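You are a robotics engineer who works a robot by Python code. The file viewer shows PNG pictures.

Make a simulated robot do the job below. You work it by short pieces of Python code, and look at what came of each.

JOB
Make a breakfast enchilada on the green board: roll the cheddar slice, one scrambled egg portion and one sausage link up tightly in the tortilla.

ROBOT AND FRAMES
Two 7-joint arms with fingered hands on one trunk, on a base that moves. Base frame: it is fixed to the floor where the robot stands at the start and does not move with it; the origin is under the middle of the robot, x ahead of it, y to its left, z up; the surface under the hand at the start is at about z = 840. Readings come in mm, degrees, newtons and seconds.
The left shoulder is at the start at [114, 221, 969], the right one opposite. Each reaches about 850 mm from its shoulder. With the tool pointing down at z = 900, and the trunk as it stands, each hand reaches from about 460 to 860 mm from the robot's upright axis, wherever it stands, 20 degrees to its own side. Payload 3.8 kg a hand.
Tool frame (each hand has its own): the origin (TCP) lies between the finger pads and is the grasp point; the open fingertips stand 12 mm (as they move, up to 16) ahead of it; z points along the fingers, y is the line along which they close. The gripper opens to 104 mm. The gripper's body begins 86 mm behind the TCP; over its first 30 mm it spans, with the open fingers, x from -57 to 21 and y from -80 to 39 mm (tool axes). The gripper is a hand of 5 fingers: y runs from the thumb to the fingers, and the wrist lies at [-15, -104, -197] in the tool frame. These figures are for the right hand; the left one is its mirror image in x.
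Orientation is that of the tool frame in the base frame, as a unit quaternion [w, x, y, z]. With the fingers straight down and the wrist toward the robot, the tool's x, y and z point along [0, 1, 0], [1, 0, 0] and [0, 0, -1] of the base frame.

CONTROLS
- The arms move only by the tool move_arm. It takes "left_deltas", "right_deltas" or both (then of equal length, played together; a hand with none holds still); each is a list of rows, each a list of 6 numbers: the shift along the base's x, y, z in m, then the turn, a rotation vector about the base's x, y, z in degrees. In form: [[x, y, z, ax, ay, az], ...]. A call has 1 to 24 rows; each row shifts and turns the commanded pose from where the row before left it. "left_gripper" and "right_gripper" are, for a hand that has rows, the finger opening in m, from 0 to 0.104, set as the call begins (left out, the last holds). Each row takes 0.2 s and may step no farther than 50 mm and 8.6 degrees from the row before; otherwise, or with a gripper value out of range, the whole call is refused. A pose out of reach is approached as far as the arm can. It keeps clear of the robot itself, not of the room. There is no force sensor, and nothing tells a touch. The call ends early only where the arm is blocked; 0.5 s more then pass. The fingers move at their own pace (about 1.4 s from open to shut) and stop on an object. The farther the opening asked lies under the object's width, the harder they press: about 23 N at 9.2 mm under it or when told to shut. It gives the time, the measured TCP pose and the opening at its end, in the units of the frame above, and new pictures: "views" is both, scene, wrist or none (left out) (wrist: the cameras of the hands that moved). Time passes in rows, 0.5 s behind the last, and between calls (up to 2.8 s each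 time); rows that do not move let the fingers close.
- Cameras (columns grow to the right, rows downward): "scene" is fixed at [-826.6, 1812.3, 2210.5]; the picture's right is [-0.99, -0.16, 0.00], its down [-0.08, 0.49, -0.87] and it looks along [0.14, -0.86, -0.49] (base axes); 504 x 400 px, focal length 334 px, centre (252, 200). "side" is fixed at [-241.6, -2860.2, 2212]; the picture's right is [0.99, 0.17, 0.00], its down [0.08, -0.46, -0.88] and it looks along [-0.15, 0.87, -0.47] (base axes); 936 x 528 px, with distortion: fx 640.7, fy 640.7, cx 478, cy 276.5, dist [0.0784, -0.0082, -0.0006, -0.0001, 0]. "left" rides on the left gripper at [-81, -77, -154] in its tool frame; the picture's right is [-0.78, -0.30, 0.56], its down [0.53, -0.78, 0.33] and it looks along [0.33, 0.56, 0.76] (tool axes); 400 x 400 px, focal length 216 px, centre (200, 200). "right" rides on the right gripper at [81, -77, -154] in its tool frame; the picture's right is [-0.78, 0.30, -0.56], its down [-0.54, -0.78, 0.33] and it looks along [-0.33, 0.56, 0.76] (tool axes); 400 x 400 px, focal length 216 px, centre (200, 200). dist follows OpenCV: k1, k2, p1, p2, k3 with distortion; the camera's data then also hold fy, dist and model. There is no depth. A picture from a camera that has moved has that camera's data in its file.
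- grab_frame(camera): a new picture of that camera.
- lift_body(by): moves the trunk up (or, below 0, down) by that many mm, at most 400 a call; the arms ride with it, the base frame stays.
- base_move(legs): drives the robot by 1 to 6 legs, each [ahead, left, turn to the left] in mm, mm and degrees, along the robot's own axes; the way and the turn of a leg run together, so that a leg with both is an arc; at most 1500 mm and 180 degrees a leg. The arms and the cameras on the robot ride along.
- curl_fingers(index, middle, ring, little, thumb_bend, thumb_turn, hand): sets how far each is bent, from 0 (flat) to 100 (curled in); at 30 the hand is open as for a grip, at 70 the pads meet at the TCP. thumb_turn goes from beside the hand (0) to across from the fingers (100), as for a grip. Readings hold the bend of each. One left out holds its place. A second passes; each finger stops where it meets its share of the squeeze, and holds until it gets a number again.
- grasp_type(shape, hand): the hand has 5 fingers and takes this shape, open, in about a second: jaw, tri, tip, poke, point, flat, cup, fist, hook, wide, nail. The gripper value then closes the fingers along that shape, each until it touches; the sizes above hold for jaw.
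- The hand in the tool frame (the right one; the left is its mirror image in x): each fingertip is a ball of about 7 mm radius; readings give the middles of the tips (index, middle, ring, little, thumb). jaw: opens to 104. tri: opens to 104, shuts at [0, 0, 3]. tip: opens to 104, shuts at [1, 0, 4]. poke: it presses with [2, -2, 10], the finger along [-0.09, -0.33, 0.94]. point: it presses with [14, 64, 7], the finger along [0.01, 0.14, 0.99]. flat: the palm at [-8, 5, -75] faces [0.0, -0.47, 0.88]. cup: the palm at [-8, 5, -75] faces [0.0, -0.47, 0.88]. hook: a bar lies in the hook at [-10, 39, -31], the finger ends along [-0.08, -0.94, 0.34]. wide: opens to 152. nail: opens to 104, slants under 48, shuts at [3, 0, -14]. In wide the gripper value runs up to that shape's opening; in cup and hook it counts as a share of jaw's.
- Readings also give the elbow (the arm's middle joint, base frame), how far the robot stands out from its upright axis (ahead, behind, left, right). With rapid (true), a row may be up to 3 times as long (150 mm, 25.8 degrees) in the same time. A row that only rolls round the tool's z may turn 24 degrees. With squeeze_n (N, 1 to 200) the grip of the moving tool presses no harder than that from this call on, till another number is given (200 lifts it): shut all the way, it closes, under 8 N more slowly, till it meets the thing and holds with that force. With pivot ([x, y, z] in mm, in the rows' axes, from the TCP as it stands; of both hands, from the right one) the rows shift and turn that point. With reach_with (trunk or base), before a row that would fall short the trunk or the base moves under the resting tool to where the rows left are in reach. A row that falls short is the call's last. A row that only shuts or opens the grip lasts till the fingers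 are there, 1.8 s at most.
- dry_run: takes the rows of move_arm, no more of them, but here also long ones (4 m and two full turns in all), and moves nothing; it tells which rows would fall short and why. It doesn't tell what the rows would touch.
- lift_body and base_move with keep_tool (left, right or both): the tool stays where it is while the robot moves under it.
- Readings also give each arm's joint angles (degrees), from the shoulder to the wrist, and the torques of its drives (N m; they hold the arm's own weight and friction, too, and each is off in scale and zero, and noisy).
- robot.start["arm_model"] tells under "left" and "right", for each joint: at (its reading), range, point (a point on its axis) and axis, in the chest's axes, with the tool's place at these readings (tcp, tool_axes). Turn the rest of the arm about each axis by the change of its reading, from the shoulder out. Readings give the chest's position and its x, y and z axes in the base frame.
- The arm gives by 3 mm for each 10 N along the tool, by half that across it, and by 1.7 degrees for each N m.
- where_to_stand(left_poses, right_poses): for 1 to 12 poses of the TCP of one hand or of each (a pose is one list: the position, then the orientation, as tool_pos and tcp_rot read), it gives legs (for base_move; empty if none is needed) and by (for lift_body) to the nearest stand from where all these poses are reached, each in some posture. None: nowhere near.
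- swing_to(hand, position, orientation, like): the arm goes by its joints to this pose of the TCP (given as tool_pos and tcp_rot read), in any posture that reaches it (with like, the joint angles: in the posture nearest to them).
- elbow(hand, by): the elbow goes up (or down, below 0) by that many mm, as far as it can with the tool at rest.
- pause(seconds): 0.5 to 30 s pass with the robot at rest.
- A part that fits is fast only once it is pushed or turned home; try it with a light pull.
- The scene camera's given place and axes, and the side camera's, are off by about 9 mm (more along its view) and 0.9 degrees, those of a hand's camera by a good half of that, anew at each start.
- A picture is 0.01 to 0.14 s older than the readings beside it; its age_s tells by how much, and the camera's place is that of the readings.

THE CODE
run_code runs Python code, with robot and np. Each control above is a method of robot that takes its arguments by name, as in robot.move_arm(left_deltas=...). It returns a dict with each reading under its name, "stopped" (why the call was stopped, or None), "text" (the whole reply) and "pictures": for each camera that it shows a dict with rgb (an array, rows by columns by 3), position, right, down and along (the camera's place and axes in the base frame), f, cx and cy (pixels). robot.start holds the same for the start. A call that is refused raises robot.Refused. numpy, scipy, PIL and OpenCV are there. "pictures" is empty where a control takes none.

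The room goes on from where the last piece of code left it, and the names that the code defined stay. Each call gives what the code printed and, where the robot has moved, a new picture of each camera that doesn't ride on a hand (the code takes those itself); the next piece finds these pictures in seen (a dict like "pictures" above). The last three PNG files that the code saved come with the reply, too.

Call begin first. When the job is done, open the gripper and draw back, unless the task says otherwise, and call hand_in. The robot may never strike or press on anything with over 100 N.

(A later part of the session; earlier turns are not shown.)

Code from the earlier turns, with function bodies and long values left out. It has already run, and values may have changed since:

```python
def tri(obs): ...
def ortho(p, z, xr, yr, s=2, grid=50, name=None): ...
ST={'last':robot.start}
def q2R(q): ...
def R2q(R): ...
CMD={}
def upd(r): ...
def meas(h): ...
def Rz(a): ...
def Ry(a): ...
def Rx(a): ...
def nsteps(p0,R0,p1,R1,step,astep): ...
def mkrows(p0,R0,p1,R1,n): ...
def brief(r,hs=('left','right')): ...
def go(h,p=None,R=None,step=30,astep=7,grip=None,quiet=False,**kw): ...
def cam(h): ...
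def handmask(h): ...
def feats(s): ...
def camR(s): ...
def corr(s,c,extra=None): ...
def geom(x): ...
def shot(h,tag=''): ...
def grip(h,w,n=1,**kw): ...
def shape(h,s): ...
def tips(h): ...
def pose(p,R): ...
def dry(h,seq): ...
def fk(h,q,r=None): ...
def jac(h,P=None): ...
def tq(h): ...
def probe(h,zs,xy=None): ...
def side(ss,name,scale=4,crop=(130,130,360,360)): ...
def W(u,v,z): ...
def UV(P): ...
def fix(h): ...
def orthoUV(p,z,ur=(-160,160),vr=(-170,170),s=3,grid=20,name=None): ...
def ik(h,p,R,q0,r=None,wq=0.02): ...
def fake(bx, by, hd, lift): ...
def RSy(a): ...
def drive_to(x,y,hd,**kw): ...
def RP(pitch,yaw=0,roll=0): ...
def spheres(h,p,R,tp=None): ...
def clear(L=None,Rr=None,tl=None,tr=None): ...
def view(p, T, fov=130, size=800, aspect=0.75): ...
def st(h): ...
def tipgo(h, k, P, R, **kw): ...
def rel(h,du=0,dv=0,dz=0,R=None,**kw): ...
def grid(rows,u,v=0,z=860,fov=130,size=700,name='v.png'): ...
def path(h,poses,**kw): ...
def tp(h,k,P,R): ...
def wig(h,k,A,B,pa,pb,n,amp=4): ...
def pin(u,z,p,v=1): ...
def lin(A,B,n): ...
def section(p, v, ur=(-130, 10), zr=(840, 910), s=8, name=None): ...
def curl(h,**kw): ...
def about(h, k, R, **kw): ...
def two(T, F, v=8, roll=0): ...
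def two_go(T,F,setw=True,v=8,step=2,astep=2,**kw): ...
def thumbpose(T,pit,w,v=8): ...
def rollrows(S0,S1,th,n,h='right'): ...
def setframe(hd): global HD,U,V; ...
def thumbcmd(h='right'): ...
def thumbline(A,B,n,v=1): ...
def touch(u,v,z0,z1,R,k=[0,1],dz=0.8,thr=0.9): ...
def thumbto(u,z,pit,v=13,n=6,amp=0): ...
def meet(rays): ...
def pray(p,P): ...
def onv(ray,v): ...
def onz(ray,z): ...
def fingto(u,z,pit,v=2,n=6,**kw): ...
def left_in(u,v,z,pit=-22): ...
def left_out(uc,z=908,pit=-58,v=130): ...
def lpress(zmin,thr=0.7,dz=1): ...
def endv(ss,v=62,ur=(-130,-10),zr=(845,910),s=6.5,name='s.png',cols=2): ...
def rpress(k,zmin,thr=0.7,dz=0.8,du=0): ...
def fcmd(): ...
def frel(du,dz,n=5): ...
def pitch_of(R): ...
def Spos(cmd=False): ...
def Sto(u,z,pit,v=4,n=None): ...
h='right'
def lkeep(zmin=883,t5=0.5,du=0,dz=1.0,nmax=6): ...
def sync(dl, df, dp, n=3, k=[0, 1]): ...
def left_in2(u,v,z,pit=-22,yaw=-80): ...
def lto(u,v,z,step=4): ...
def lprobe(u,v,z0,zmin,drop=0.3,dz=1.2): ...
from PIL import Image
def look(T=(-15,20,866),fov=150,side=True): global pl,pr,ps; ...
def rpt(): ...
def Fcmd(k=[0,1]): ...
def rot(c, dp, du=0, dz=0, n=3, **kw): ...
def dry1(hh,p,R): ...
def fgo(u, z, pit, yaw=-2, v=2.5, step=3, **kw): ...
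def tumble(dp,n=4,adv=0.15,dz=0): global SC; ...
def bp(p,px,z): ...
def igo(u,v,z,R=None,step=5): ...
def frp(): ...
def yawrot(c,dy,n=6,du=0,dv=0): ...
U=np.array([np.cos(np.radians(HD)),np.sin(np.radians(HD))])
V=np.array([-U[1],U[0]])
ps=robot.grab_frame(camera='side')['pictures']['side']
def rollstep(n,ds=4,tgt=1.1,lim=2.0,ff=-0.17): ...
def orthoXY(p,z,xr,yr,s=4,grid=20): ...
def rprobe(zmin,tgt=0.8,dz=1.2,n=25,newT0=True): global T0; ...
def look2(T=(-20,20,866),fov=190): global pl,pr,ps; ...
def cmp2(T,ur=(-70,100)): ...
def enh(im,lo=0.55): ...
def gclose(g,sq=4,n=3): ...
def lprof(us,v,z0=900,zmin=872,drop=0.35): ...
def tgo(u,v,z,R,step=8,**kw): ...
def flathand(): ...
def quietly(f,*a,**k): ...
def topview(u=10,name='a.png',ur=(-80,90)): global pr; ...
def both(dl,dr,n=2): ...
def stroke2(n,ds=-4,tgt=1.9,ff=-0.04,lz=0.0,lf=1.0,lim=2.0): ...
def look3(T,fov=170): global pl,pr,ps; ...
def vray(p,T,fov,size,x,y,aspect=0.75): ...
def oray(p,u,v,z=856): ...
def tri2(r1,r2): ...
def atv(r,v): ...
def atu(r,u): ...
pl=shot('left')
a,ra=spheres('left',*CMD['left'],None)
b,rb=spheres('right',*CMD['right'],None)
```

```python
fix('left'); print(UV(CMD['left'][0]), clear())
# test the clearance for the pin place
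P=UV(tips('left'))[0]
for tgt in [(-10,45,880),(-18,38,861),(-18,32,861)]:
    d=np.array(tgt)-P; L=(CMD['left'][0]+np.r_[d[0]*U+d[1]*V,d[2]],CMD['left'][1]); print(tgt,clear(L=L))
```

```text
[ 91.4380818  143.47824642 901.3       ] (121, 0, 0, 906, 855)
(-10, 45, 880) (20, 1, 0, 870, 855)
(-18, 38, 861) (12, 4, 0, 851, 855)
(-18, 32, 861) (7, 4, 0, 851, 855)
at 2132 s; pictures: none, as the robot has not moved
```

```python
lto(10,40,900,step=12); lto(-12,36,880,step=6); rpt()
look2(T=(-25,25,865),fov=170)
orthoUV(pl,853,ur=(-80,60),vr=(-120,160),s=4,name='a.png'); print(UV(pl['position']))
```

```text
R [[-35.1, 19.4, 901.4], [-35.6, 3.2, 901.5], [-84.2, 15.5, 865.0]] -38.1 13.62 [0.25, -1.15, -0.82, 0.06] 52.0 53.0 53.0 | L [-10.3  39.3 879.9] 0.8
[-115.36353795  191.50085841  995.18112071]
at 2135 s; pictures: scene, side, l.png, s.png, a.png
```

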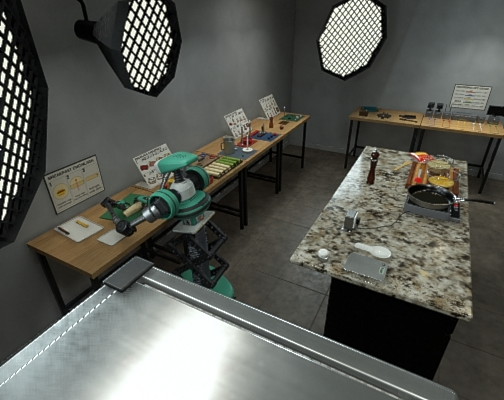

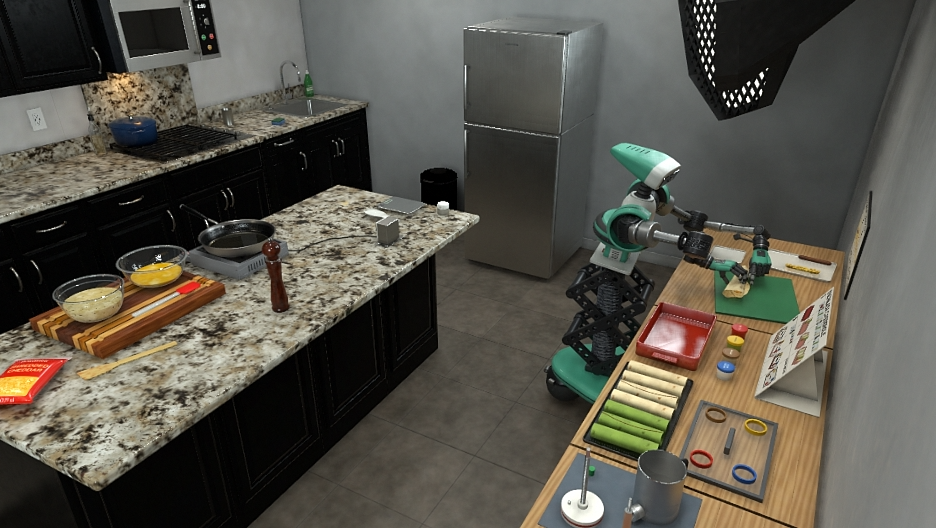

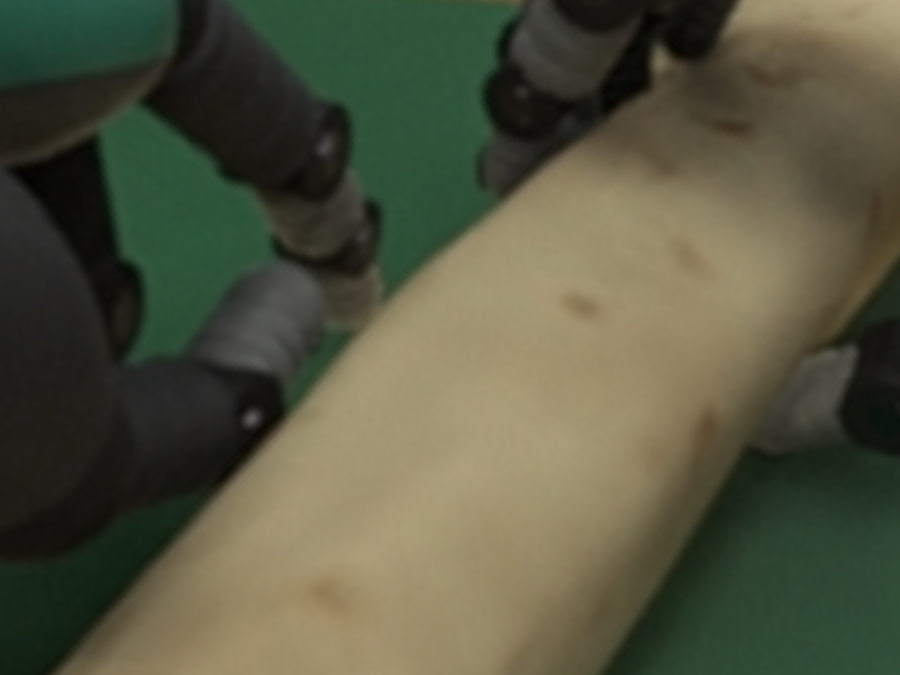

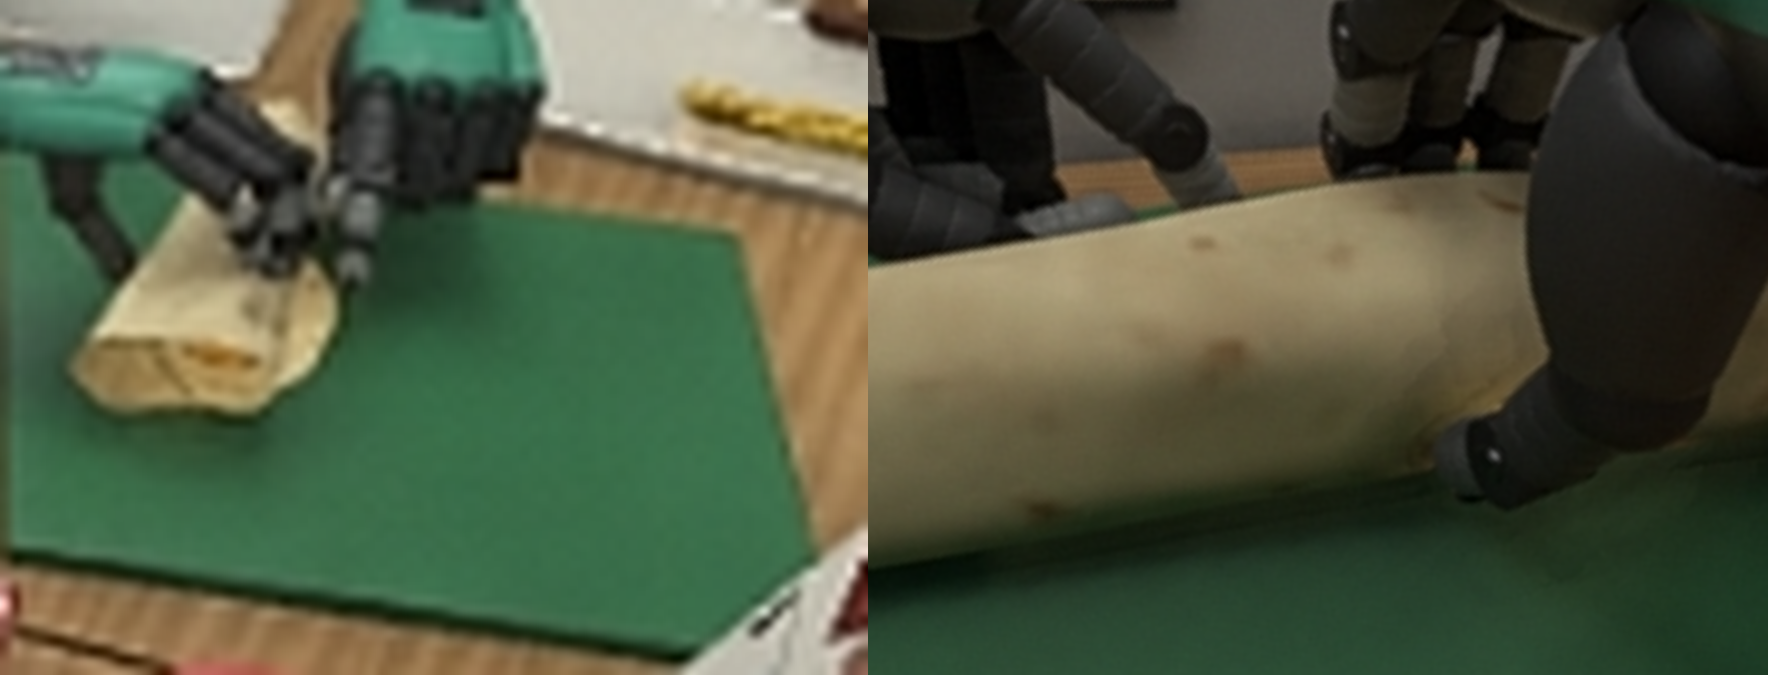

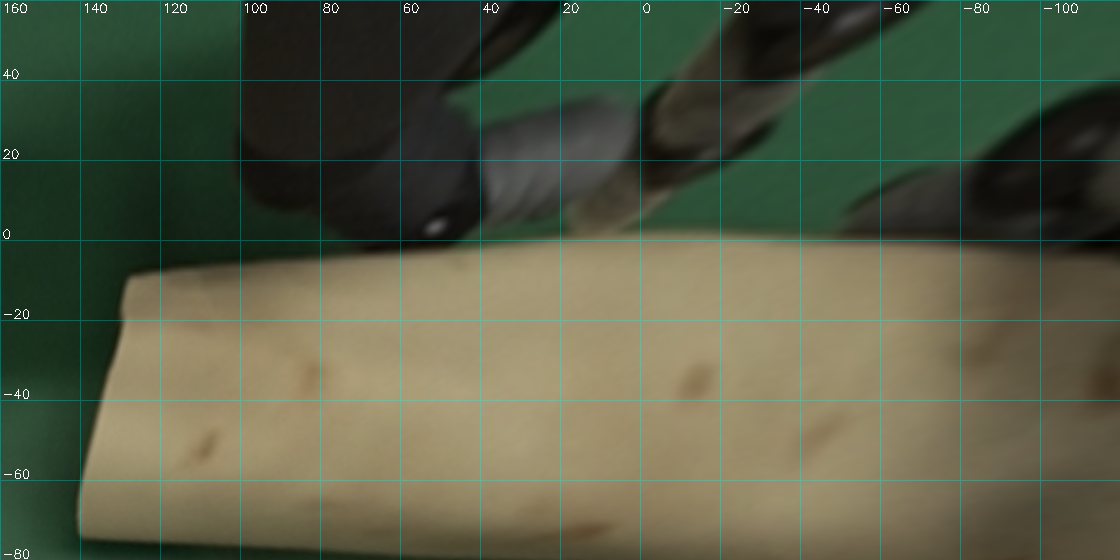

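```python
RL0=CMD['left'][1]
P=tips('left')[0]
for yaw in [-15,-25,-35]:
    R=Rz(yaw)*RL0
    p,_=tp('left',0,W(-18,38,861),R)
    a,ra=spheres('left',p,R,None)
    print(yaw,np.round(UV(a[[32,33,34,35,36,37]])).tolist(),clear(L=(p,R)))
    try: print(dry1('left',p,R))
    except Exception as e: print(e)
```

```text
-15 [[-19.0, 76.0, 880.0], [-13.0, 101.0, 883.0], [-7.0, 127.0, 887.0], [-1.0, 152.0, 891.0], [-1.0, 150.0, 891.0], [-0.0, 151.0, 903.0]] (14, 4, 0, 851, 855)
every row is in reach left fingertips at the last pose, as now bent (base frame): [[496.0, -235.0, 860.0], [548.0, -168.0, 899.0], [564.0, -170.0, 905.0], [575.0, -173.0, 908.0], [507.0, -199.0, 879.0]]
-25 [[-12.0, 75.0, 880.0], [-2.0, 99.0, 883.0], [8.0, 123.0, 887.0], [19.0, 147.0, 891.0], [18.0, 146.0, 891.0], [19.0, 146.0, 903.0]] (14, 4, 0, 851, 855)
every row is in reach left fingertips at the last pose, as now bent (base frame): [[496.0, -235.0, 860.0], [559.0, -178.0, 899.0], [574.0, -182.0, 905.0], [584.0, -188.0, 908.0], [513.0, -202.0, 879.0]]
-35 [[-6.0, 74.0, 880.0], [8.0, 96.0, 883.0], [23.0, 118.0, 887.0], [37.0, 139.0, 891.0], [36.0, 138.0, 891.0], [38.0, 138.0, 903.0]] (15, 4, 0, 851, 855)
left hand would fall short: row 4 (row 4: the arm is stretched; short by 5.0 mm and 4.0 degrees; the last pose is in reach with the trunk moved by -150.0 mm; with reach_with the robot looks for a place from which the rows are in r
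at 2135 s; pictures: scene, side
```

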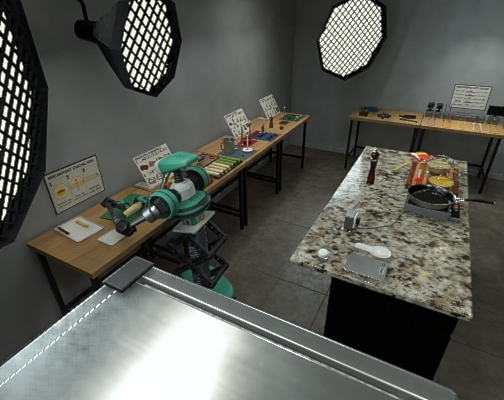

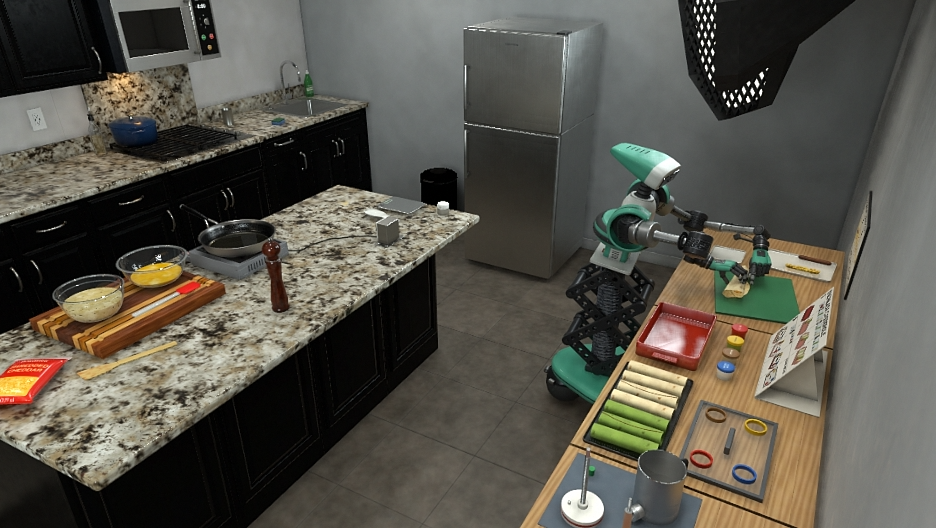

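```python
R=Rz(-24)*RL0
e=meas('left')[0]-CMD['left'][0]
p,_=tp('left',0,W(-10,37,880),R)
go('left',p-e,R,step=10,astep=4,quiet=True); rpt()
lto(-15,36,872); rpt()
look2(T=(-25,25,865),fov=170)
orthoUV(pl,853,ur=(-80,60),vr=(-120,160),s=4,name='a.png'); print(UV(pl['position']))
```

```text
R [[-35.1, 19.5, 901.3], [-35.6, 3.3, 901.4], [-84.3, 15.6, 864.9]] -38.1 13.47 [0.29, -1.13, -0.79, 0.0] 52.0 53.0 53.0 | L [-11.2  35.8 880.1] 0.93
R [[-35.1, 19.4, 901.4], [-35.6, 3.2, 901.5], [-84.2, 15.5, 865.0]] -38.1 13.25 [0.11, -1.14, -0.86, 0.02] 52.0 53.0 53.0 | L [-15.4  35.4 873.6] 0.95
[-48.27823335 218.0421688  988.17314901]
at 2138 s; pictures: scene, side, l.png, s.png, a.png
```

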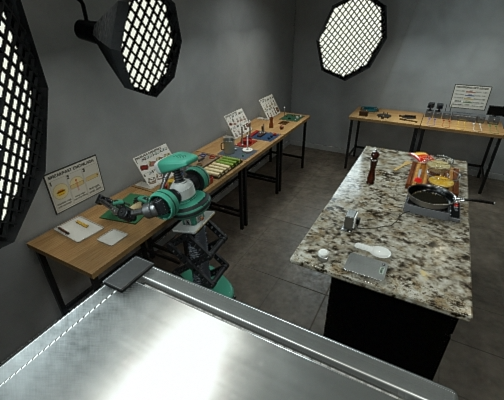

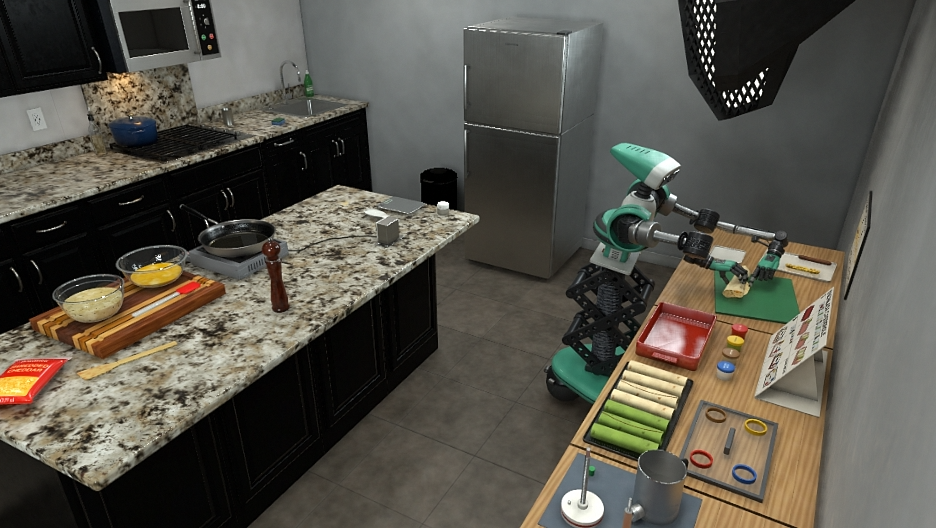

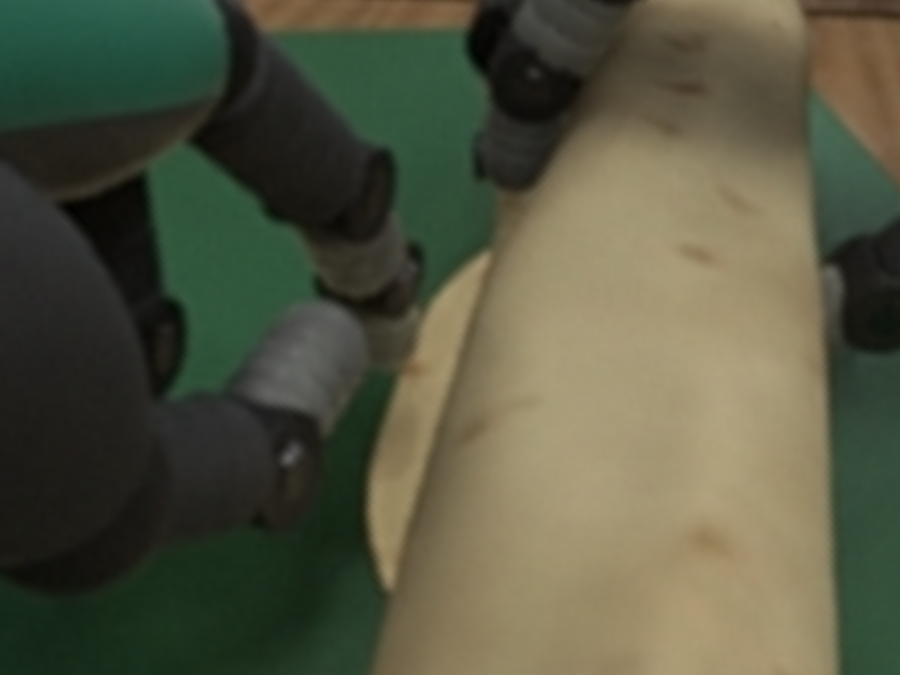

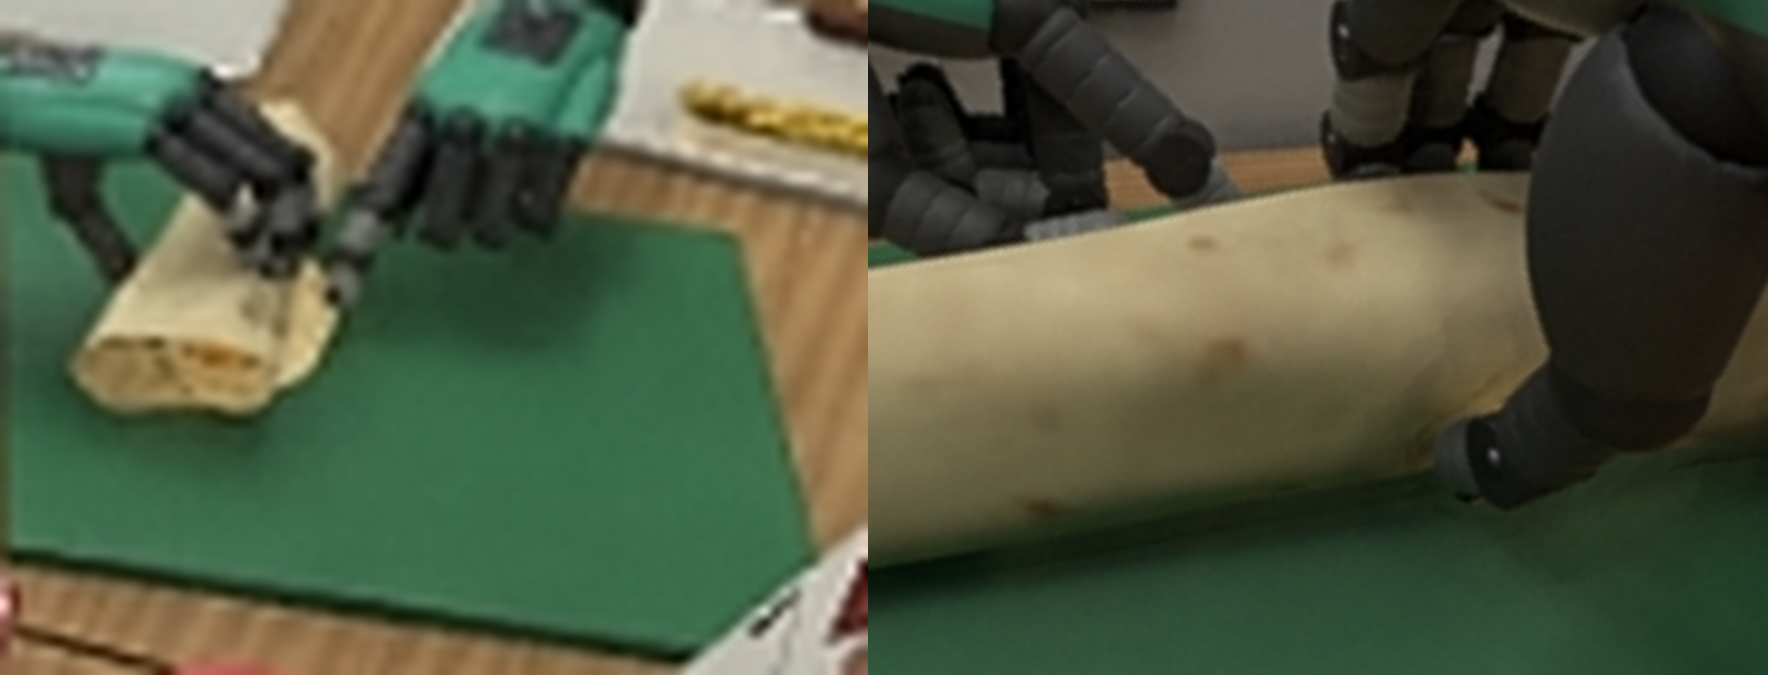

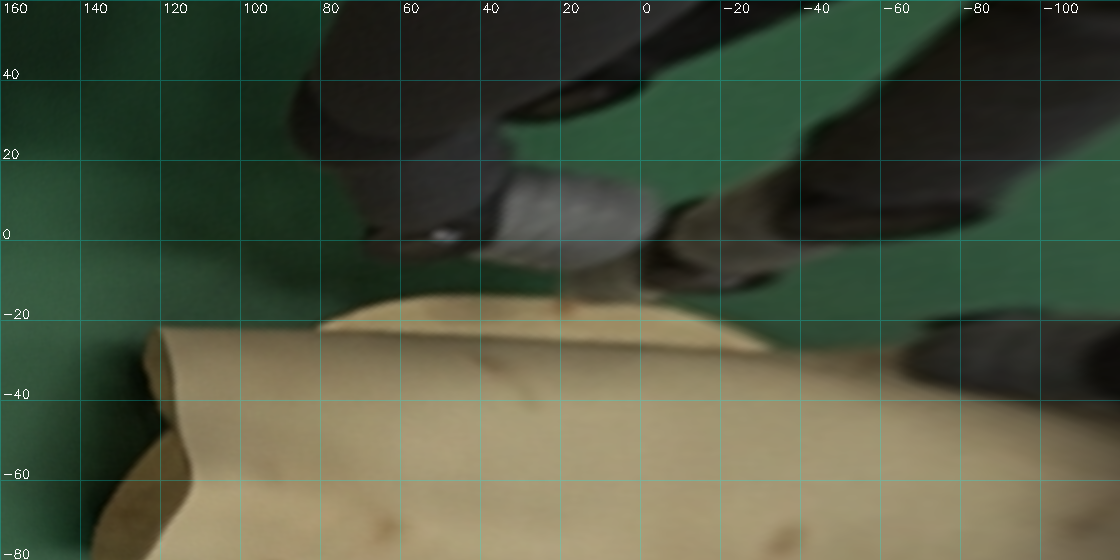

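```python
lto(-20.5,35,867); rpt()
P=lprobe(-21,35,865,855,drop=1.1,dz=1.2); rpt()
look2(T=(-25,25,865),fov=170)
orthoUV(pl,853,ur=(-80,60),vr=(-120,160),s=4,name='a.png'); print(UV(pl['position']))
```

```text
R [[-35.1, 19.6, 901.4], [-35.7, 3.4, 901.5], [-84.3, 15.6, 865.0]] -38.1 13.7 [0.09, -1.15, -0.9, 0.02] 52.0 53.0 53.0 | L [-21.3  35.7 866.3] 1.01
-21 [(-18.4, 862.2, 0.02), (-18.7, 862.3, -0.02), (-19.1, 860.8, -0.01), (-18.6, 859.7, 0.05), (-18.0, 859.7, 0.18), (-19.3, 859.7, 0.36), (-18.7, 859.0, 0.88), (-19.1, 858.6, 0.94), (-19.2, 859.4, 1.24)]
R [[-35.6, 19.5, 901.6], [-36.1, 3.3, 901.7], [-84.7, 15.6, 865.0]] -38.1 13.34 [0.37, -1.19, -0.84, -0.02] 52.0 53.0 53.0 | L [-19.2  34.3 859.4] -0.27
[-50.24785574 218.54302463 971.37983264]
at 2144 s; pictures: scene, side, l.png, s.png, a.png
```

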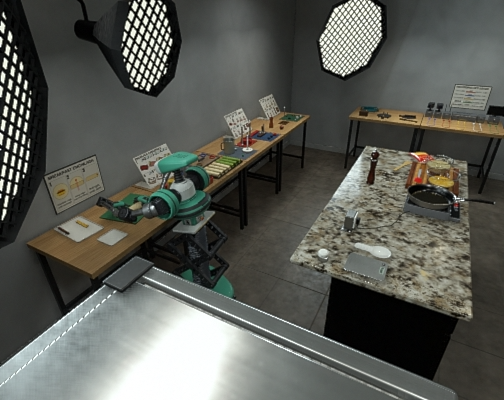

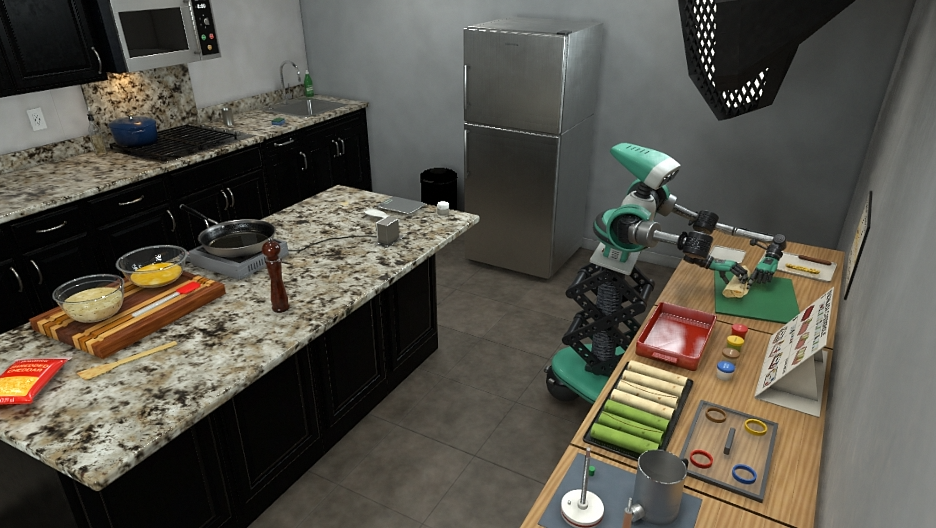

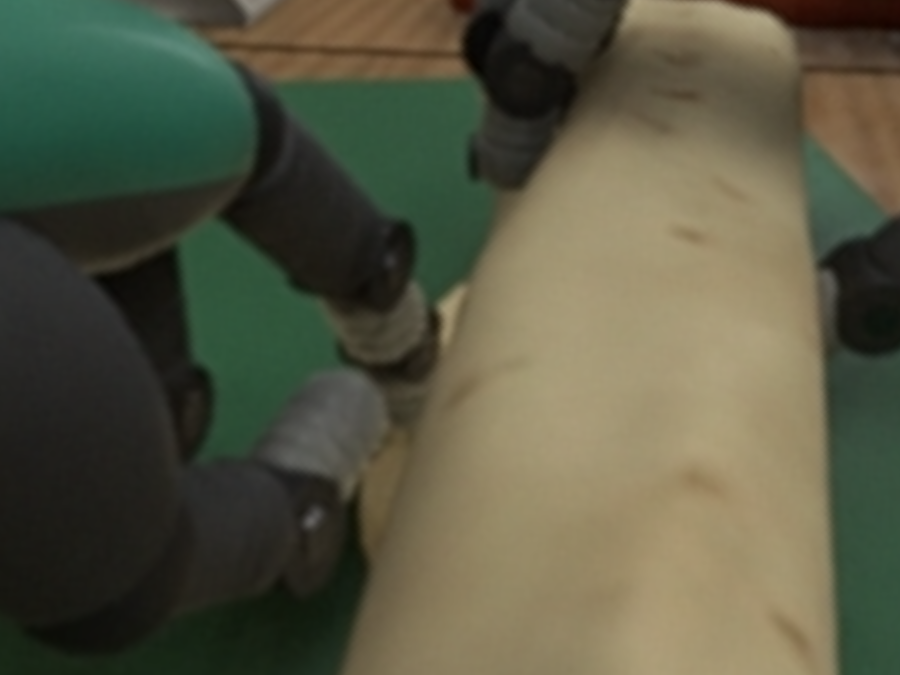

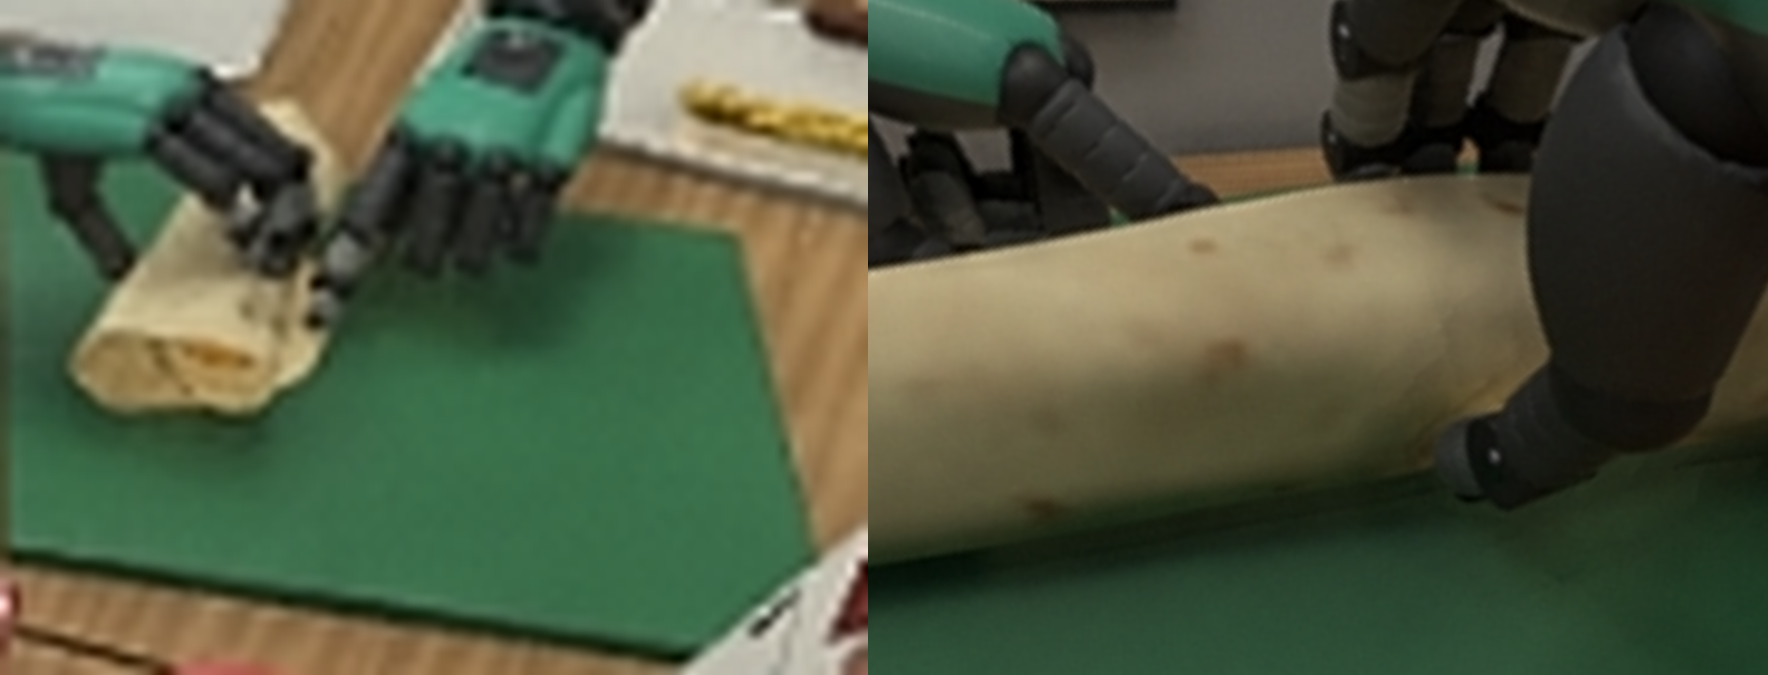

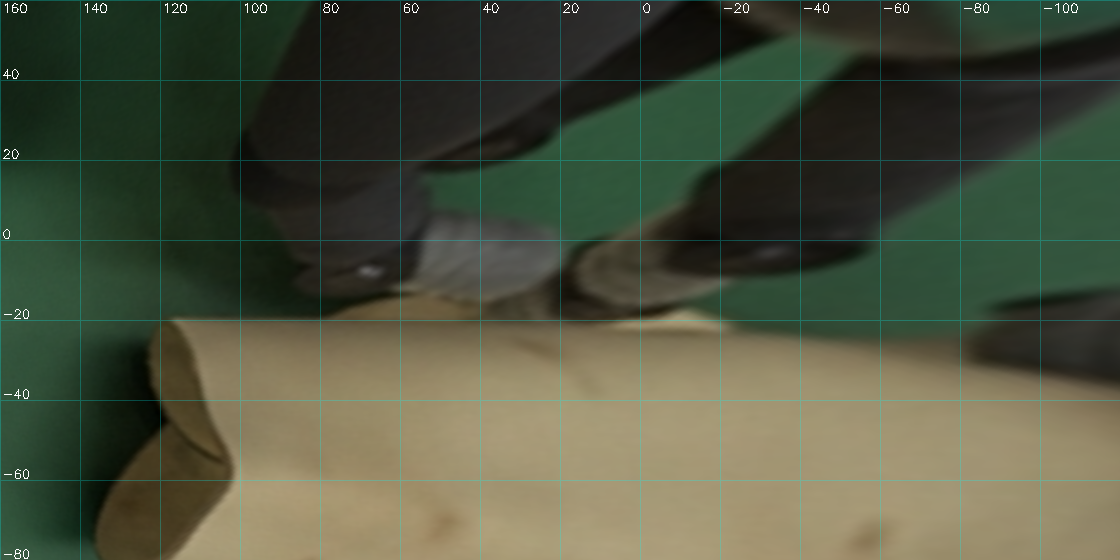

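```python
for (u,z,pt) in [(-33,890,-28),(-29,878,-18),(-29,868,-5),(-32,864,5),(-32,864,10)]:
    for v in (19.5,16):
        R=RP(pt,0,0); pose=tp(h,0,W(u,v,z),R)
        th=UV(pose[0]+R.apply(np.array(ST['last']['right_fingertips'])[4]))
        print(u,v,z,pt,clear(L=meas('left'),Rr=pose),np.round(th))
```

```text
-33 19.5 890 -28 (9, 2, 0, 849, 852) [-88.  16. 863.]
-33 16 890 -28 (11, 2, 0, 849, 852) [-88.  12. 863.]
-29 19.5 878 -18 (3, 1, 0, 849, 850) [-88.  16. 861.]
-29 16 878 -18 (6, 1, 0, 849, 850) [-88.  12. 861.]
-29 19.5 868 -5 (0, 0, 0, 849, 853) [-90.  16. 864.]
-29 16 868 -5 (2, 0, 0, 849, 853) [-90.  12. 864.]
-32 19.5 864 5 (0, 0, 0, 849, 854) [-93.  16. 871.]
-32 16 864 5 (3, 0, 0, 849, 854) [-93.  12. 871.]
-32 19.5 864 10 (0, 1, 1, 849, 854) [-92.  16. 876.]
-32 16 864 10 (3, 0, 0, 849, 854) [-92.  12. 876.]
at 2144 s; pictures: none, as the robot has not moved
```

```python
def LQ(): return ST['last']['left_joint torques']
print(LQ())
sync((0,0,0),(1.5,-0.7,-6),5,n=3); print(LQ())
sync((0,0,0),(1.5,-0.7,-6),5,n=3); print(LQ())
sync((0,0,0),(1.5,-0.7,-6),5,n=3); print(LQ())
look2(T=(-40,25,868),fov=190)
```

```text
[13.49, -1.93, 1.76, 2.46, -0.27, -0.12, -0.01]
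L [-18.3  34.3 858. ] 13.2 -0.36 | R [[-34.7, 18.1, 895.0], [-35.4, 1.9, 895.1], [-86.7, 14.4, 862.6]] -33 14.11 -1.09
[13.2, -1.36, 1.66, 2.56, -0.36, -0.21, 0.0]
L [-19.8  35.1 858. ] 13.06 -0.57 | R [[-34.2, 17.1, 890.1], [-34.9, 0.9, 890.3], [-88.9, 13.5, 862.5]] -28 13.63 -1.01
[13.06, -0.88, 1.68, 2.4, -0.57, -0.13, -0.02]
L [-19.8  35.3 857.9] 13.32 -0.46 | R [[-32.0, 18.0, 883.7], [-32.5, 2.2, 883.0], [-87.8, 14.3, 860.4]] -23 13.1 -0.65
[13.32, -0.76, 1.71, 2.41, -0.46, -0.17, -0.04]
at 2147 s; pictures: scene, side, l.png, s.png
```

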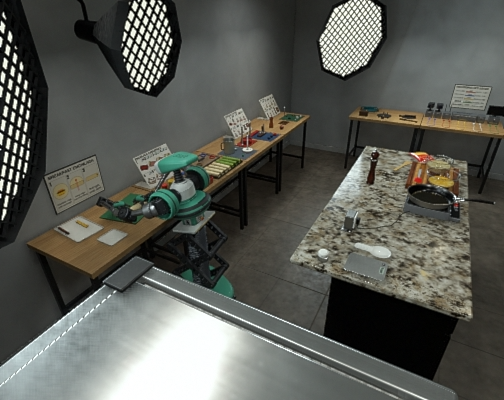

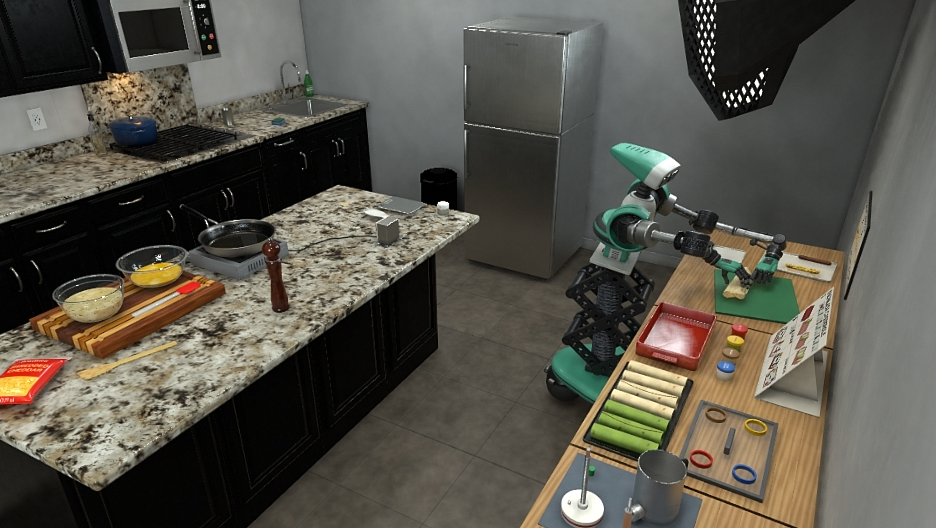

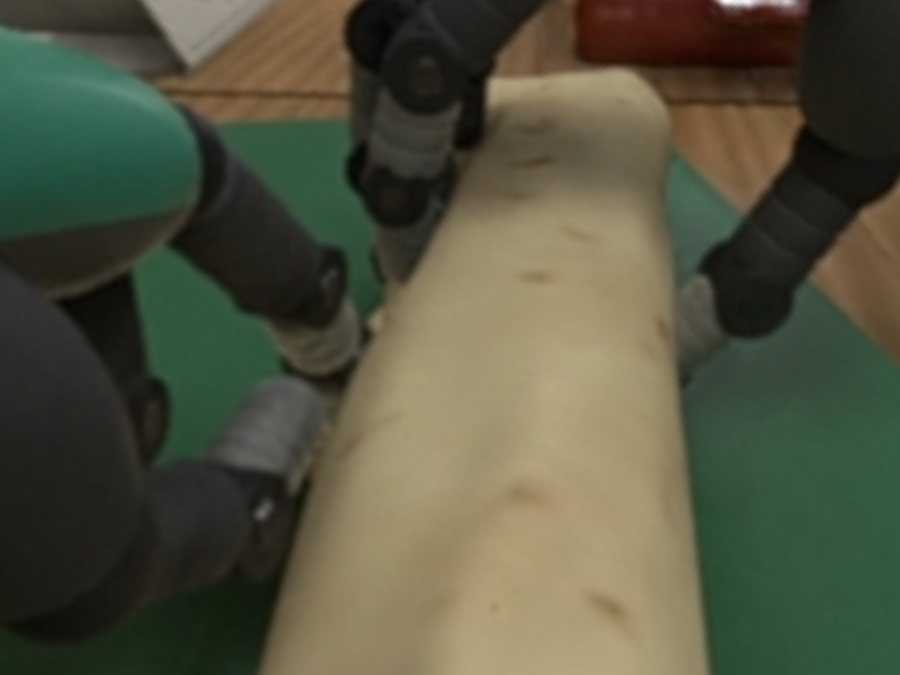

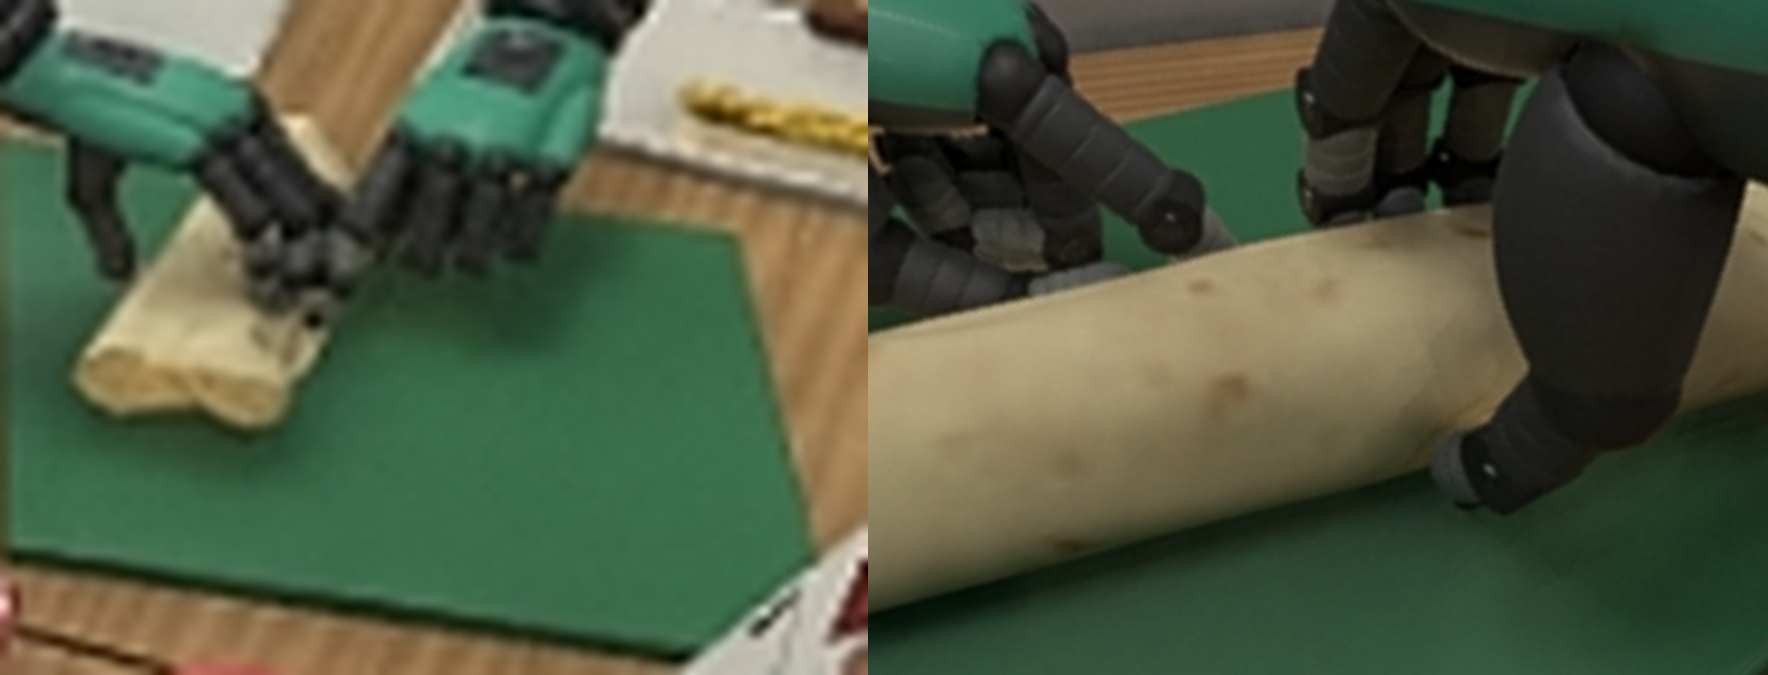

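```python
orthoUV(pl,853,ur=(-90,40),vr=(-100,150),s=5,name='a.png'); print(UV(pl['position']))
Image.fromarray(view(pl,W(-18,40,856),fov=70,size=900)).save('l.png')
Image.fromarray(ps['rgb'][270:305,720:770]).resize((1000,700),Image.LANCZOS).save('s.png')
print(ST['last']['left_bend'],ST['last']['left_fingertips'][0],UV(meas('left')[0]),UV(CMD['left'][0]))
```

```text
[-50.34472321 218.19456953 971.87906082]
[29.0, 100.0, 100.0, 100.0, 99.0, 87.0] [-13.4, 62.8, 0.5] [  6.23358774  92.13572805 843.4       ] [  6.72382333  93.83408034 840.19993145]
at 2147 s; pictures: a.png, l.png, s.png
```

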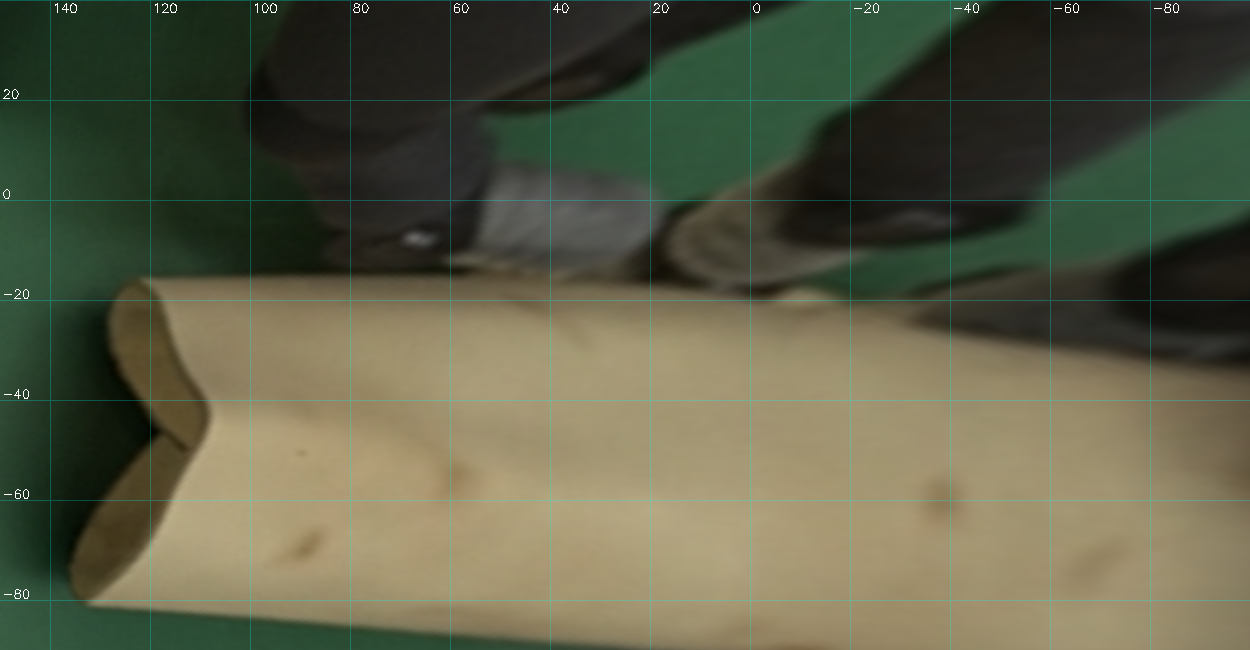

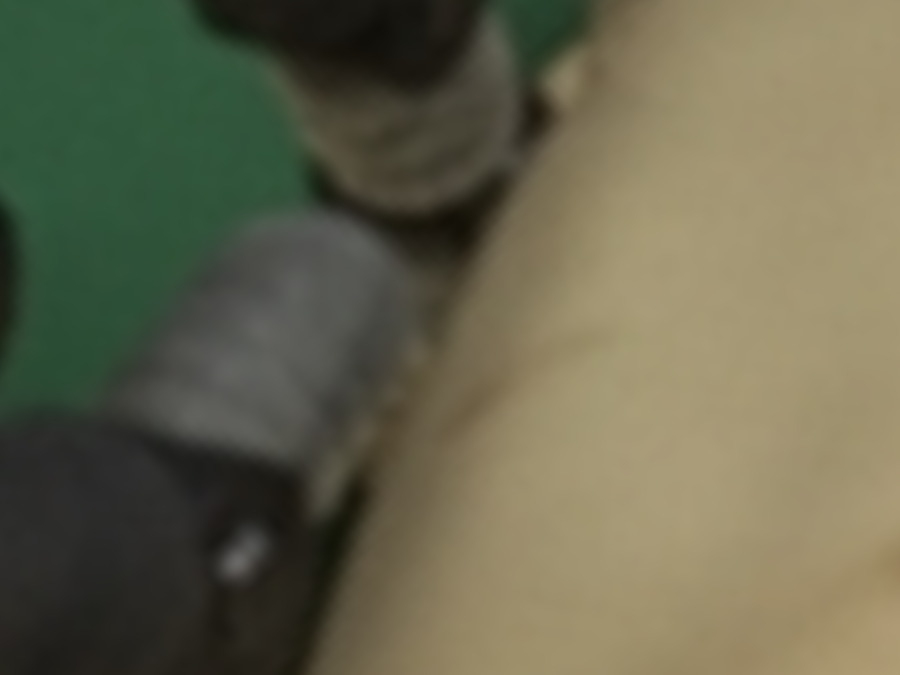

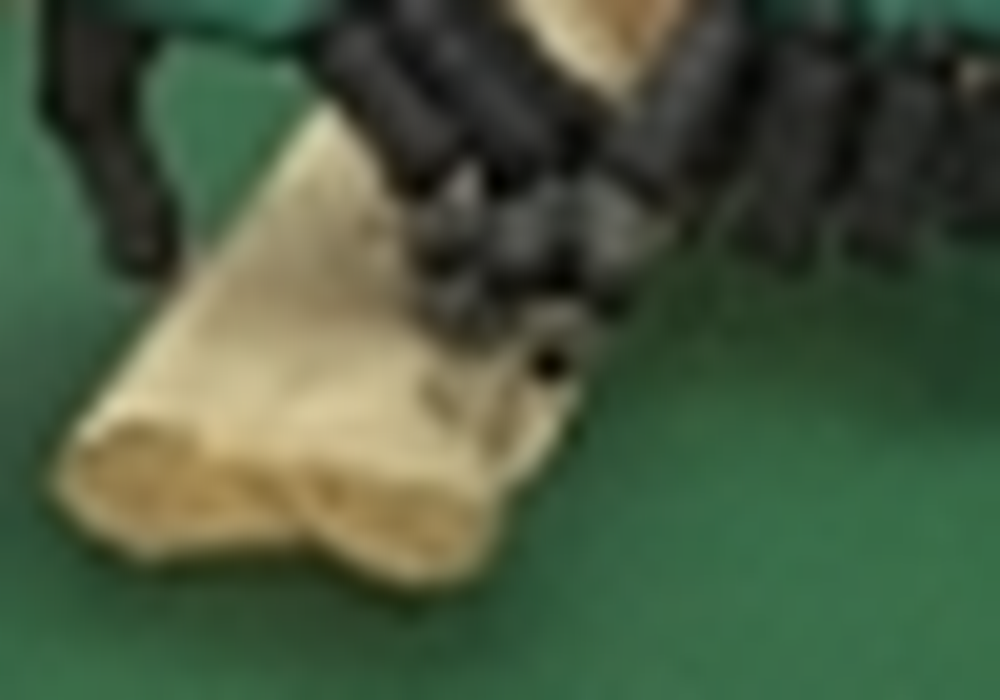

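```python
b=ST['last']['right_bend']; print(b)
curl(h,index=b[0],middle=b[1],ring=b[2],little=b[3],thumb_bend=b[4]-8); rpt(); print(ST['last']['right_bend'],LQ())
cmp2(T=(-45,25,868),ur=(-120,20))
```

```text
[52.0, 52.0, 54.0, 56.0, 52.0, 100.0]
R [[-30.8, 18.0, 884.6], [-32.9, 1.1, 884.3], [-92.4, 11.9, 861.1]] -23.1 10.96 [0.94, 0.07, -0.14, -0.2] 51.0 52.0 50.0 | L [-18.8  34.8 858.4] -0.57
[51.0, 52.0, 54.0, 56.0, 50.0, 100.0] [13.43, -0.68, 1.72, 2.16, -0.57, 0.03, -0.01]
at 2149 s; pictures: scene, side, l.png, s.png, a.png
```

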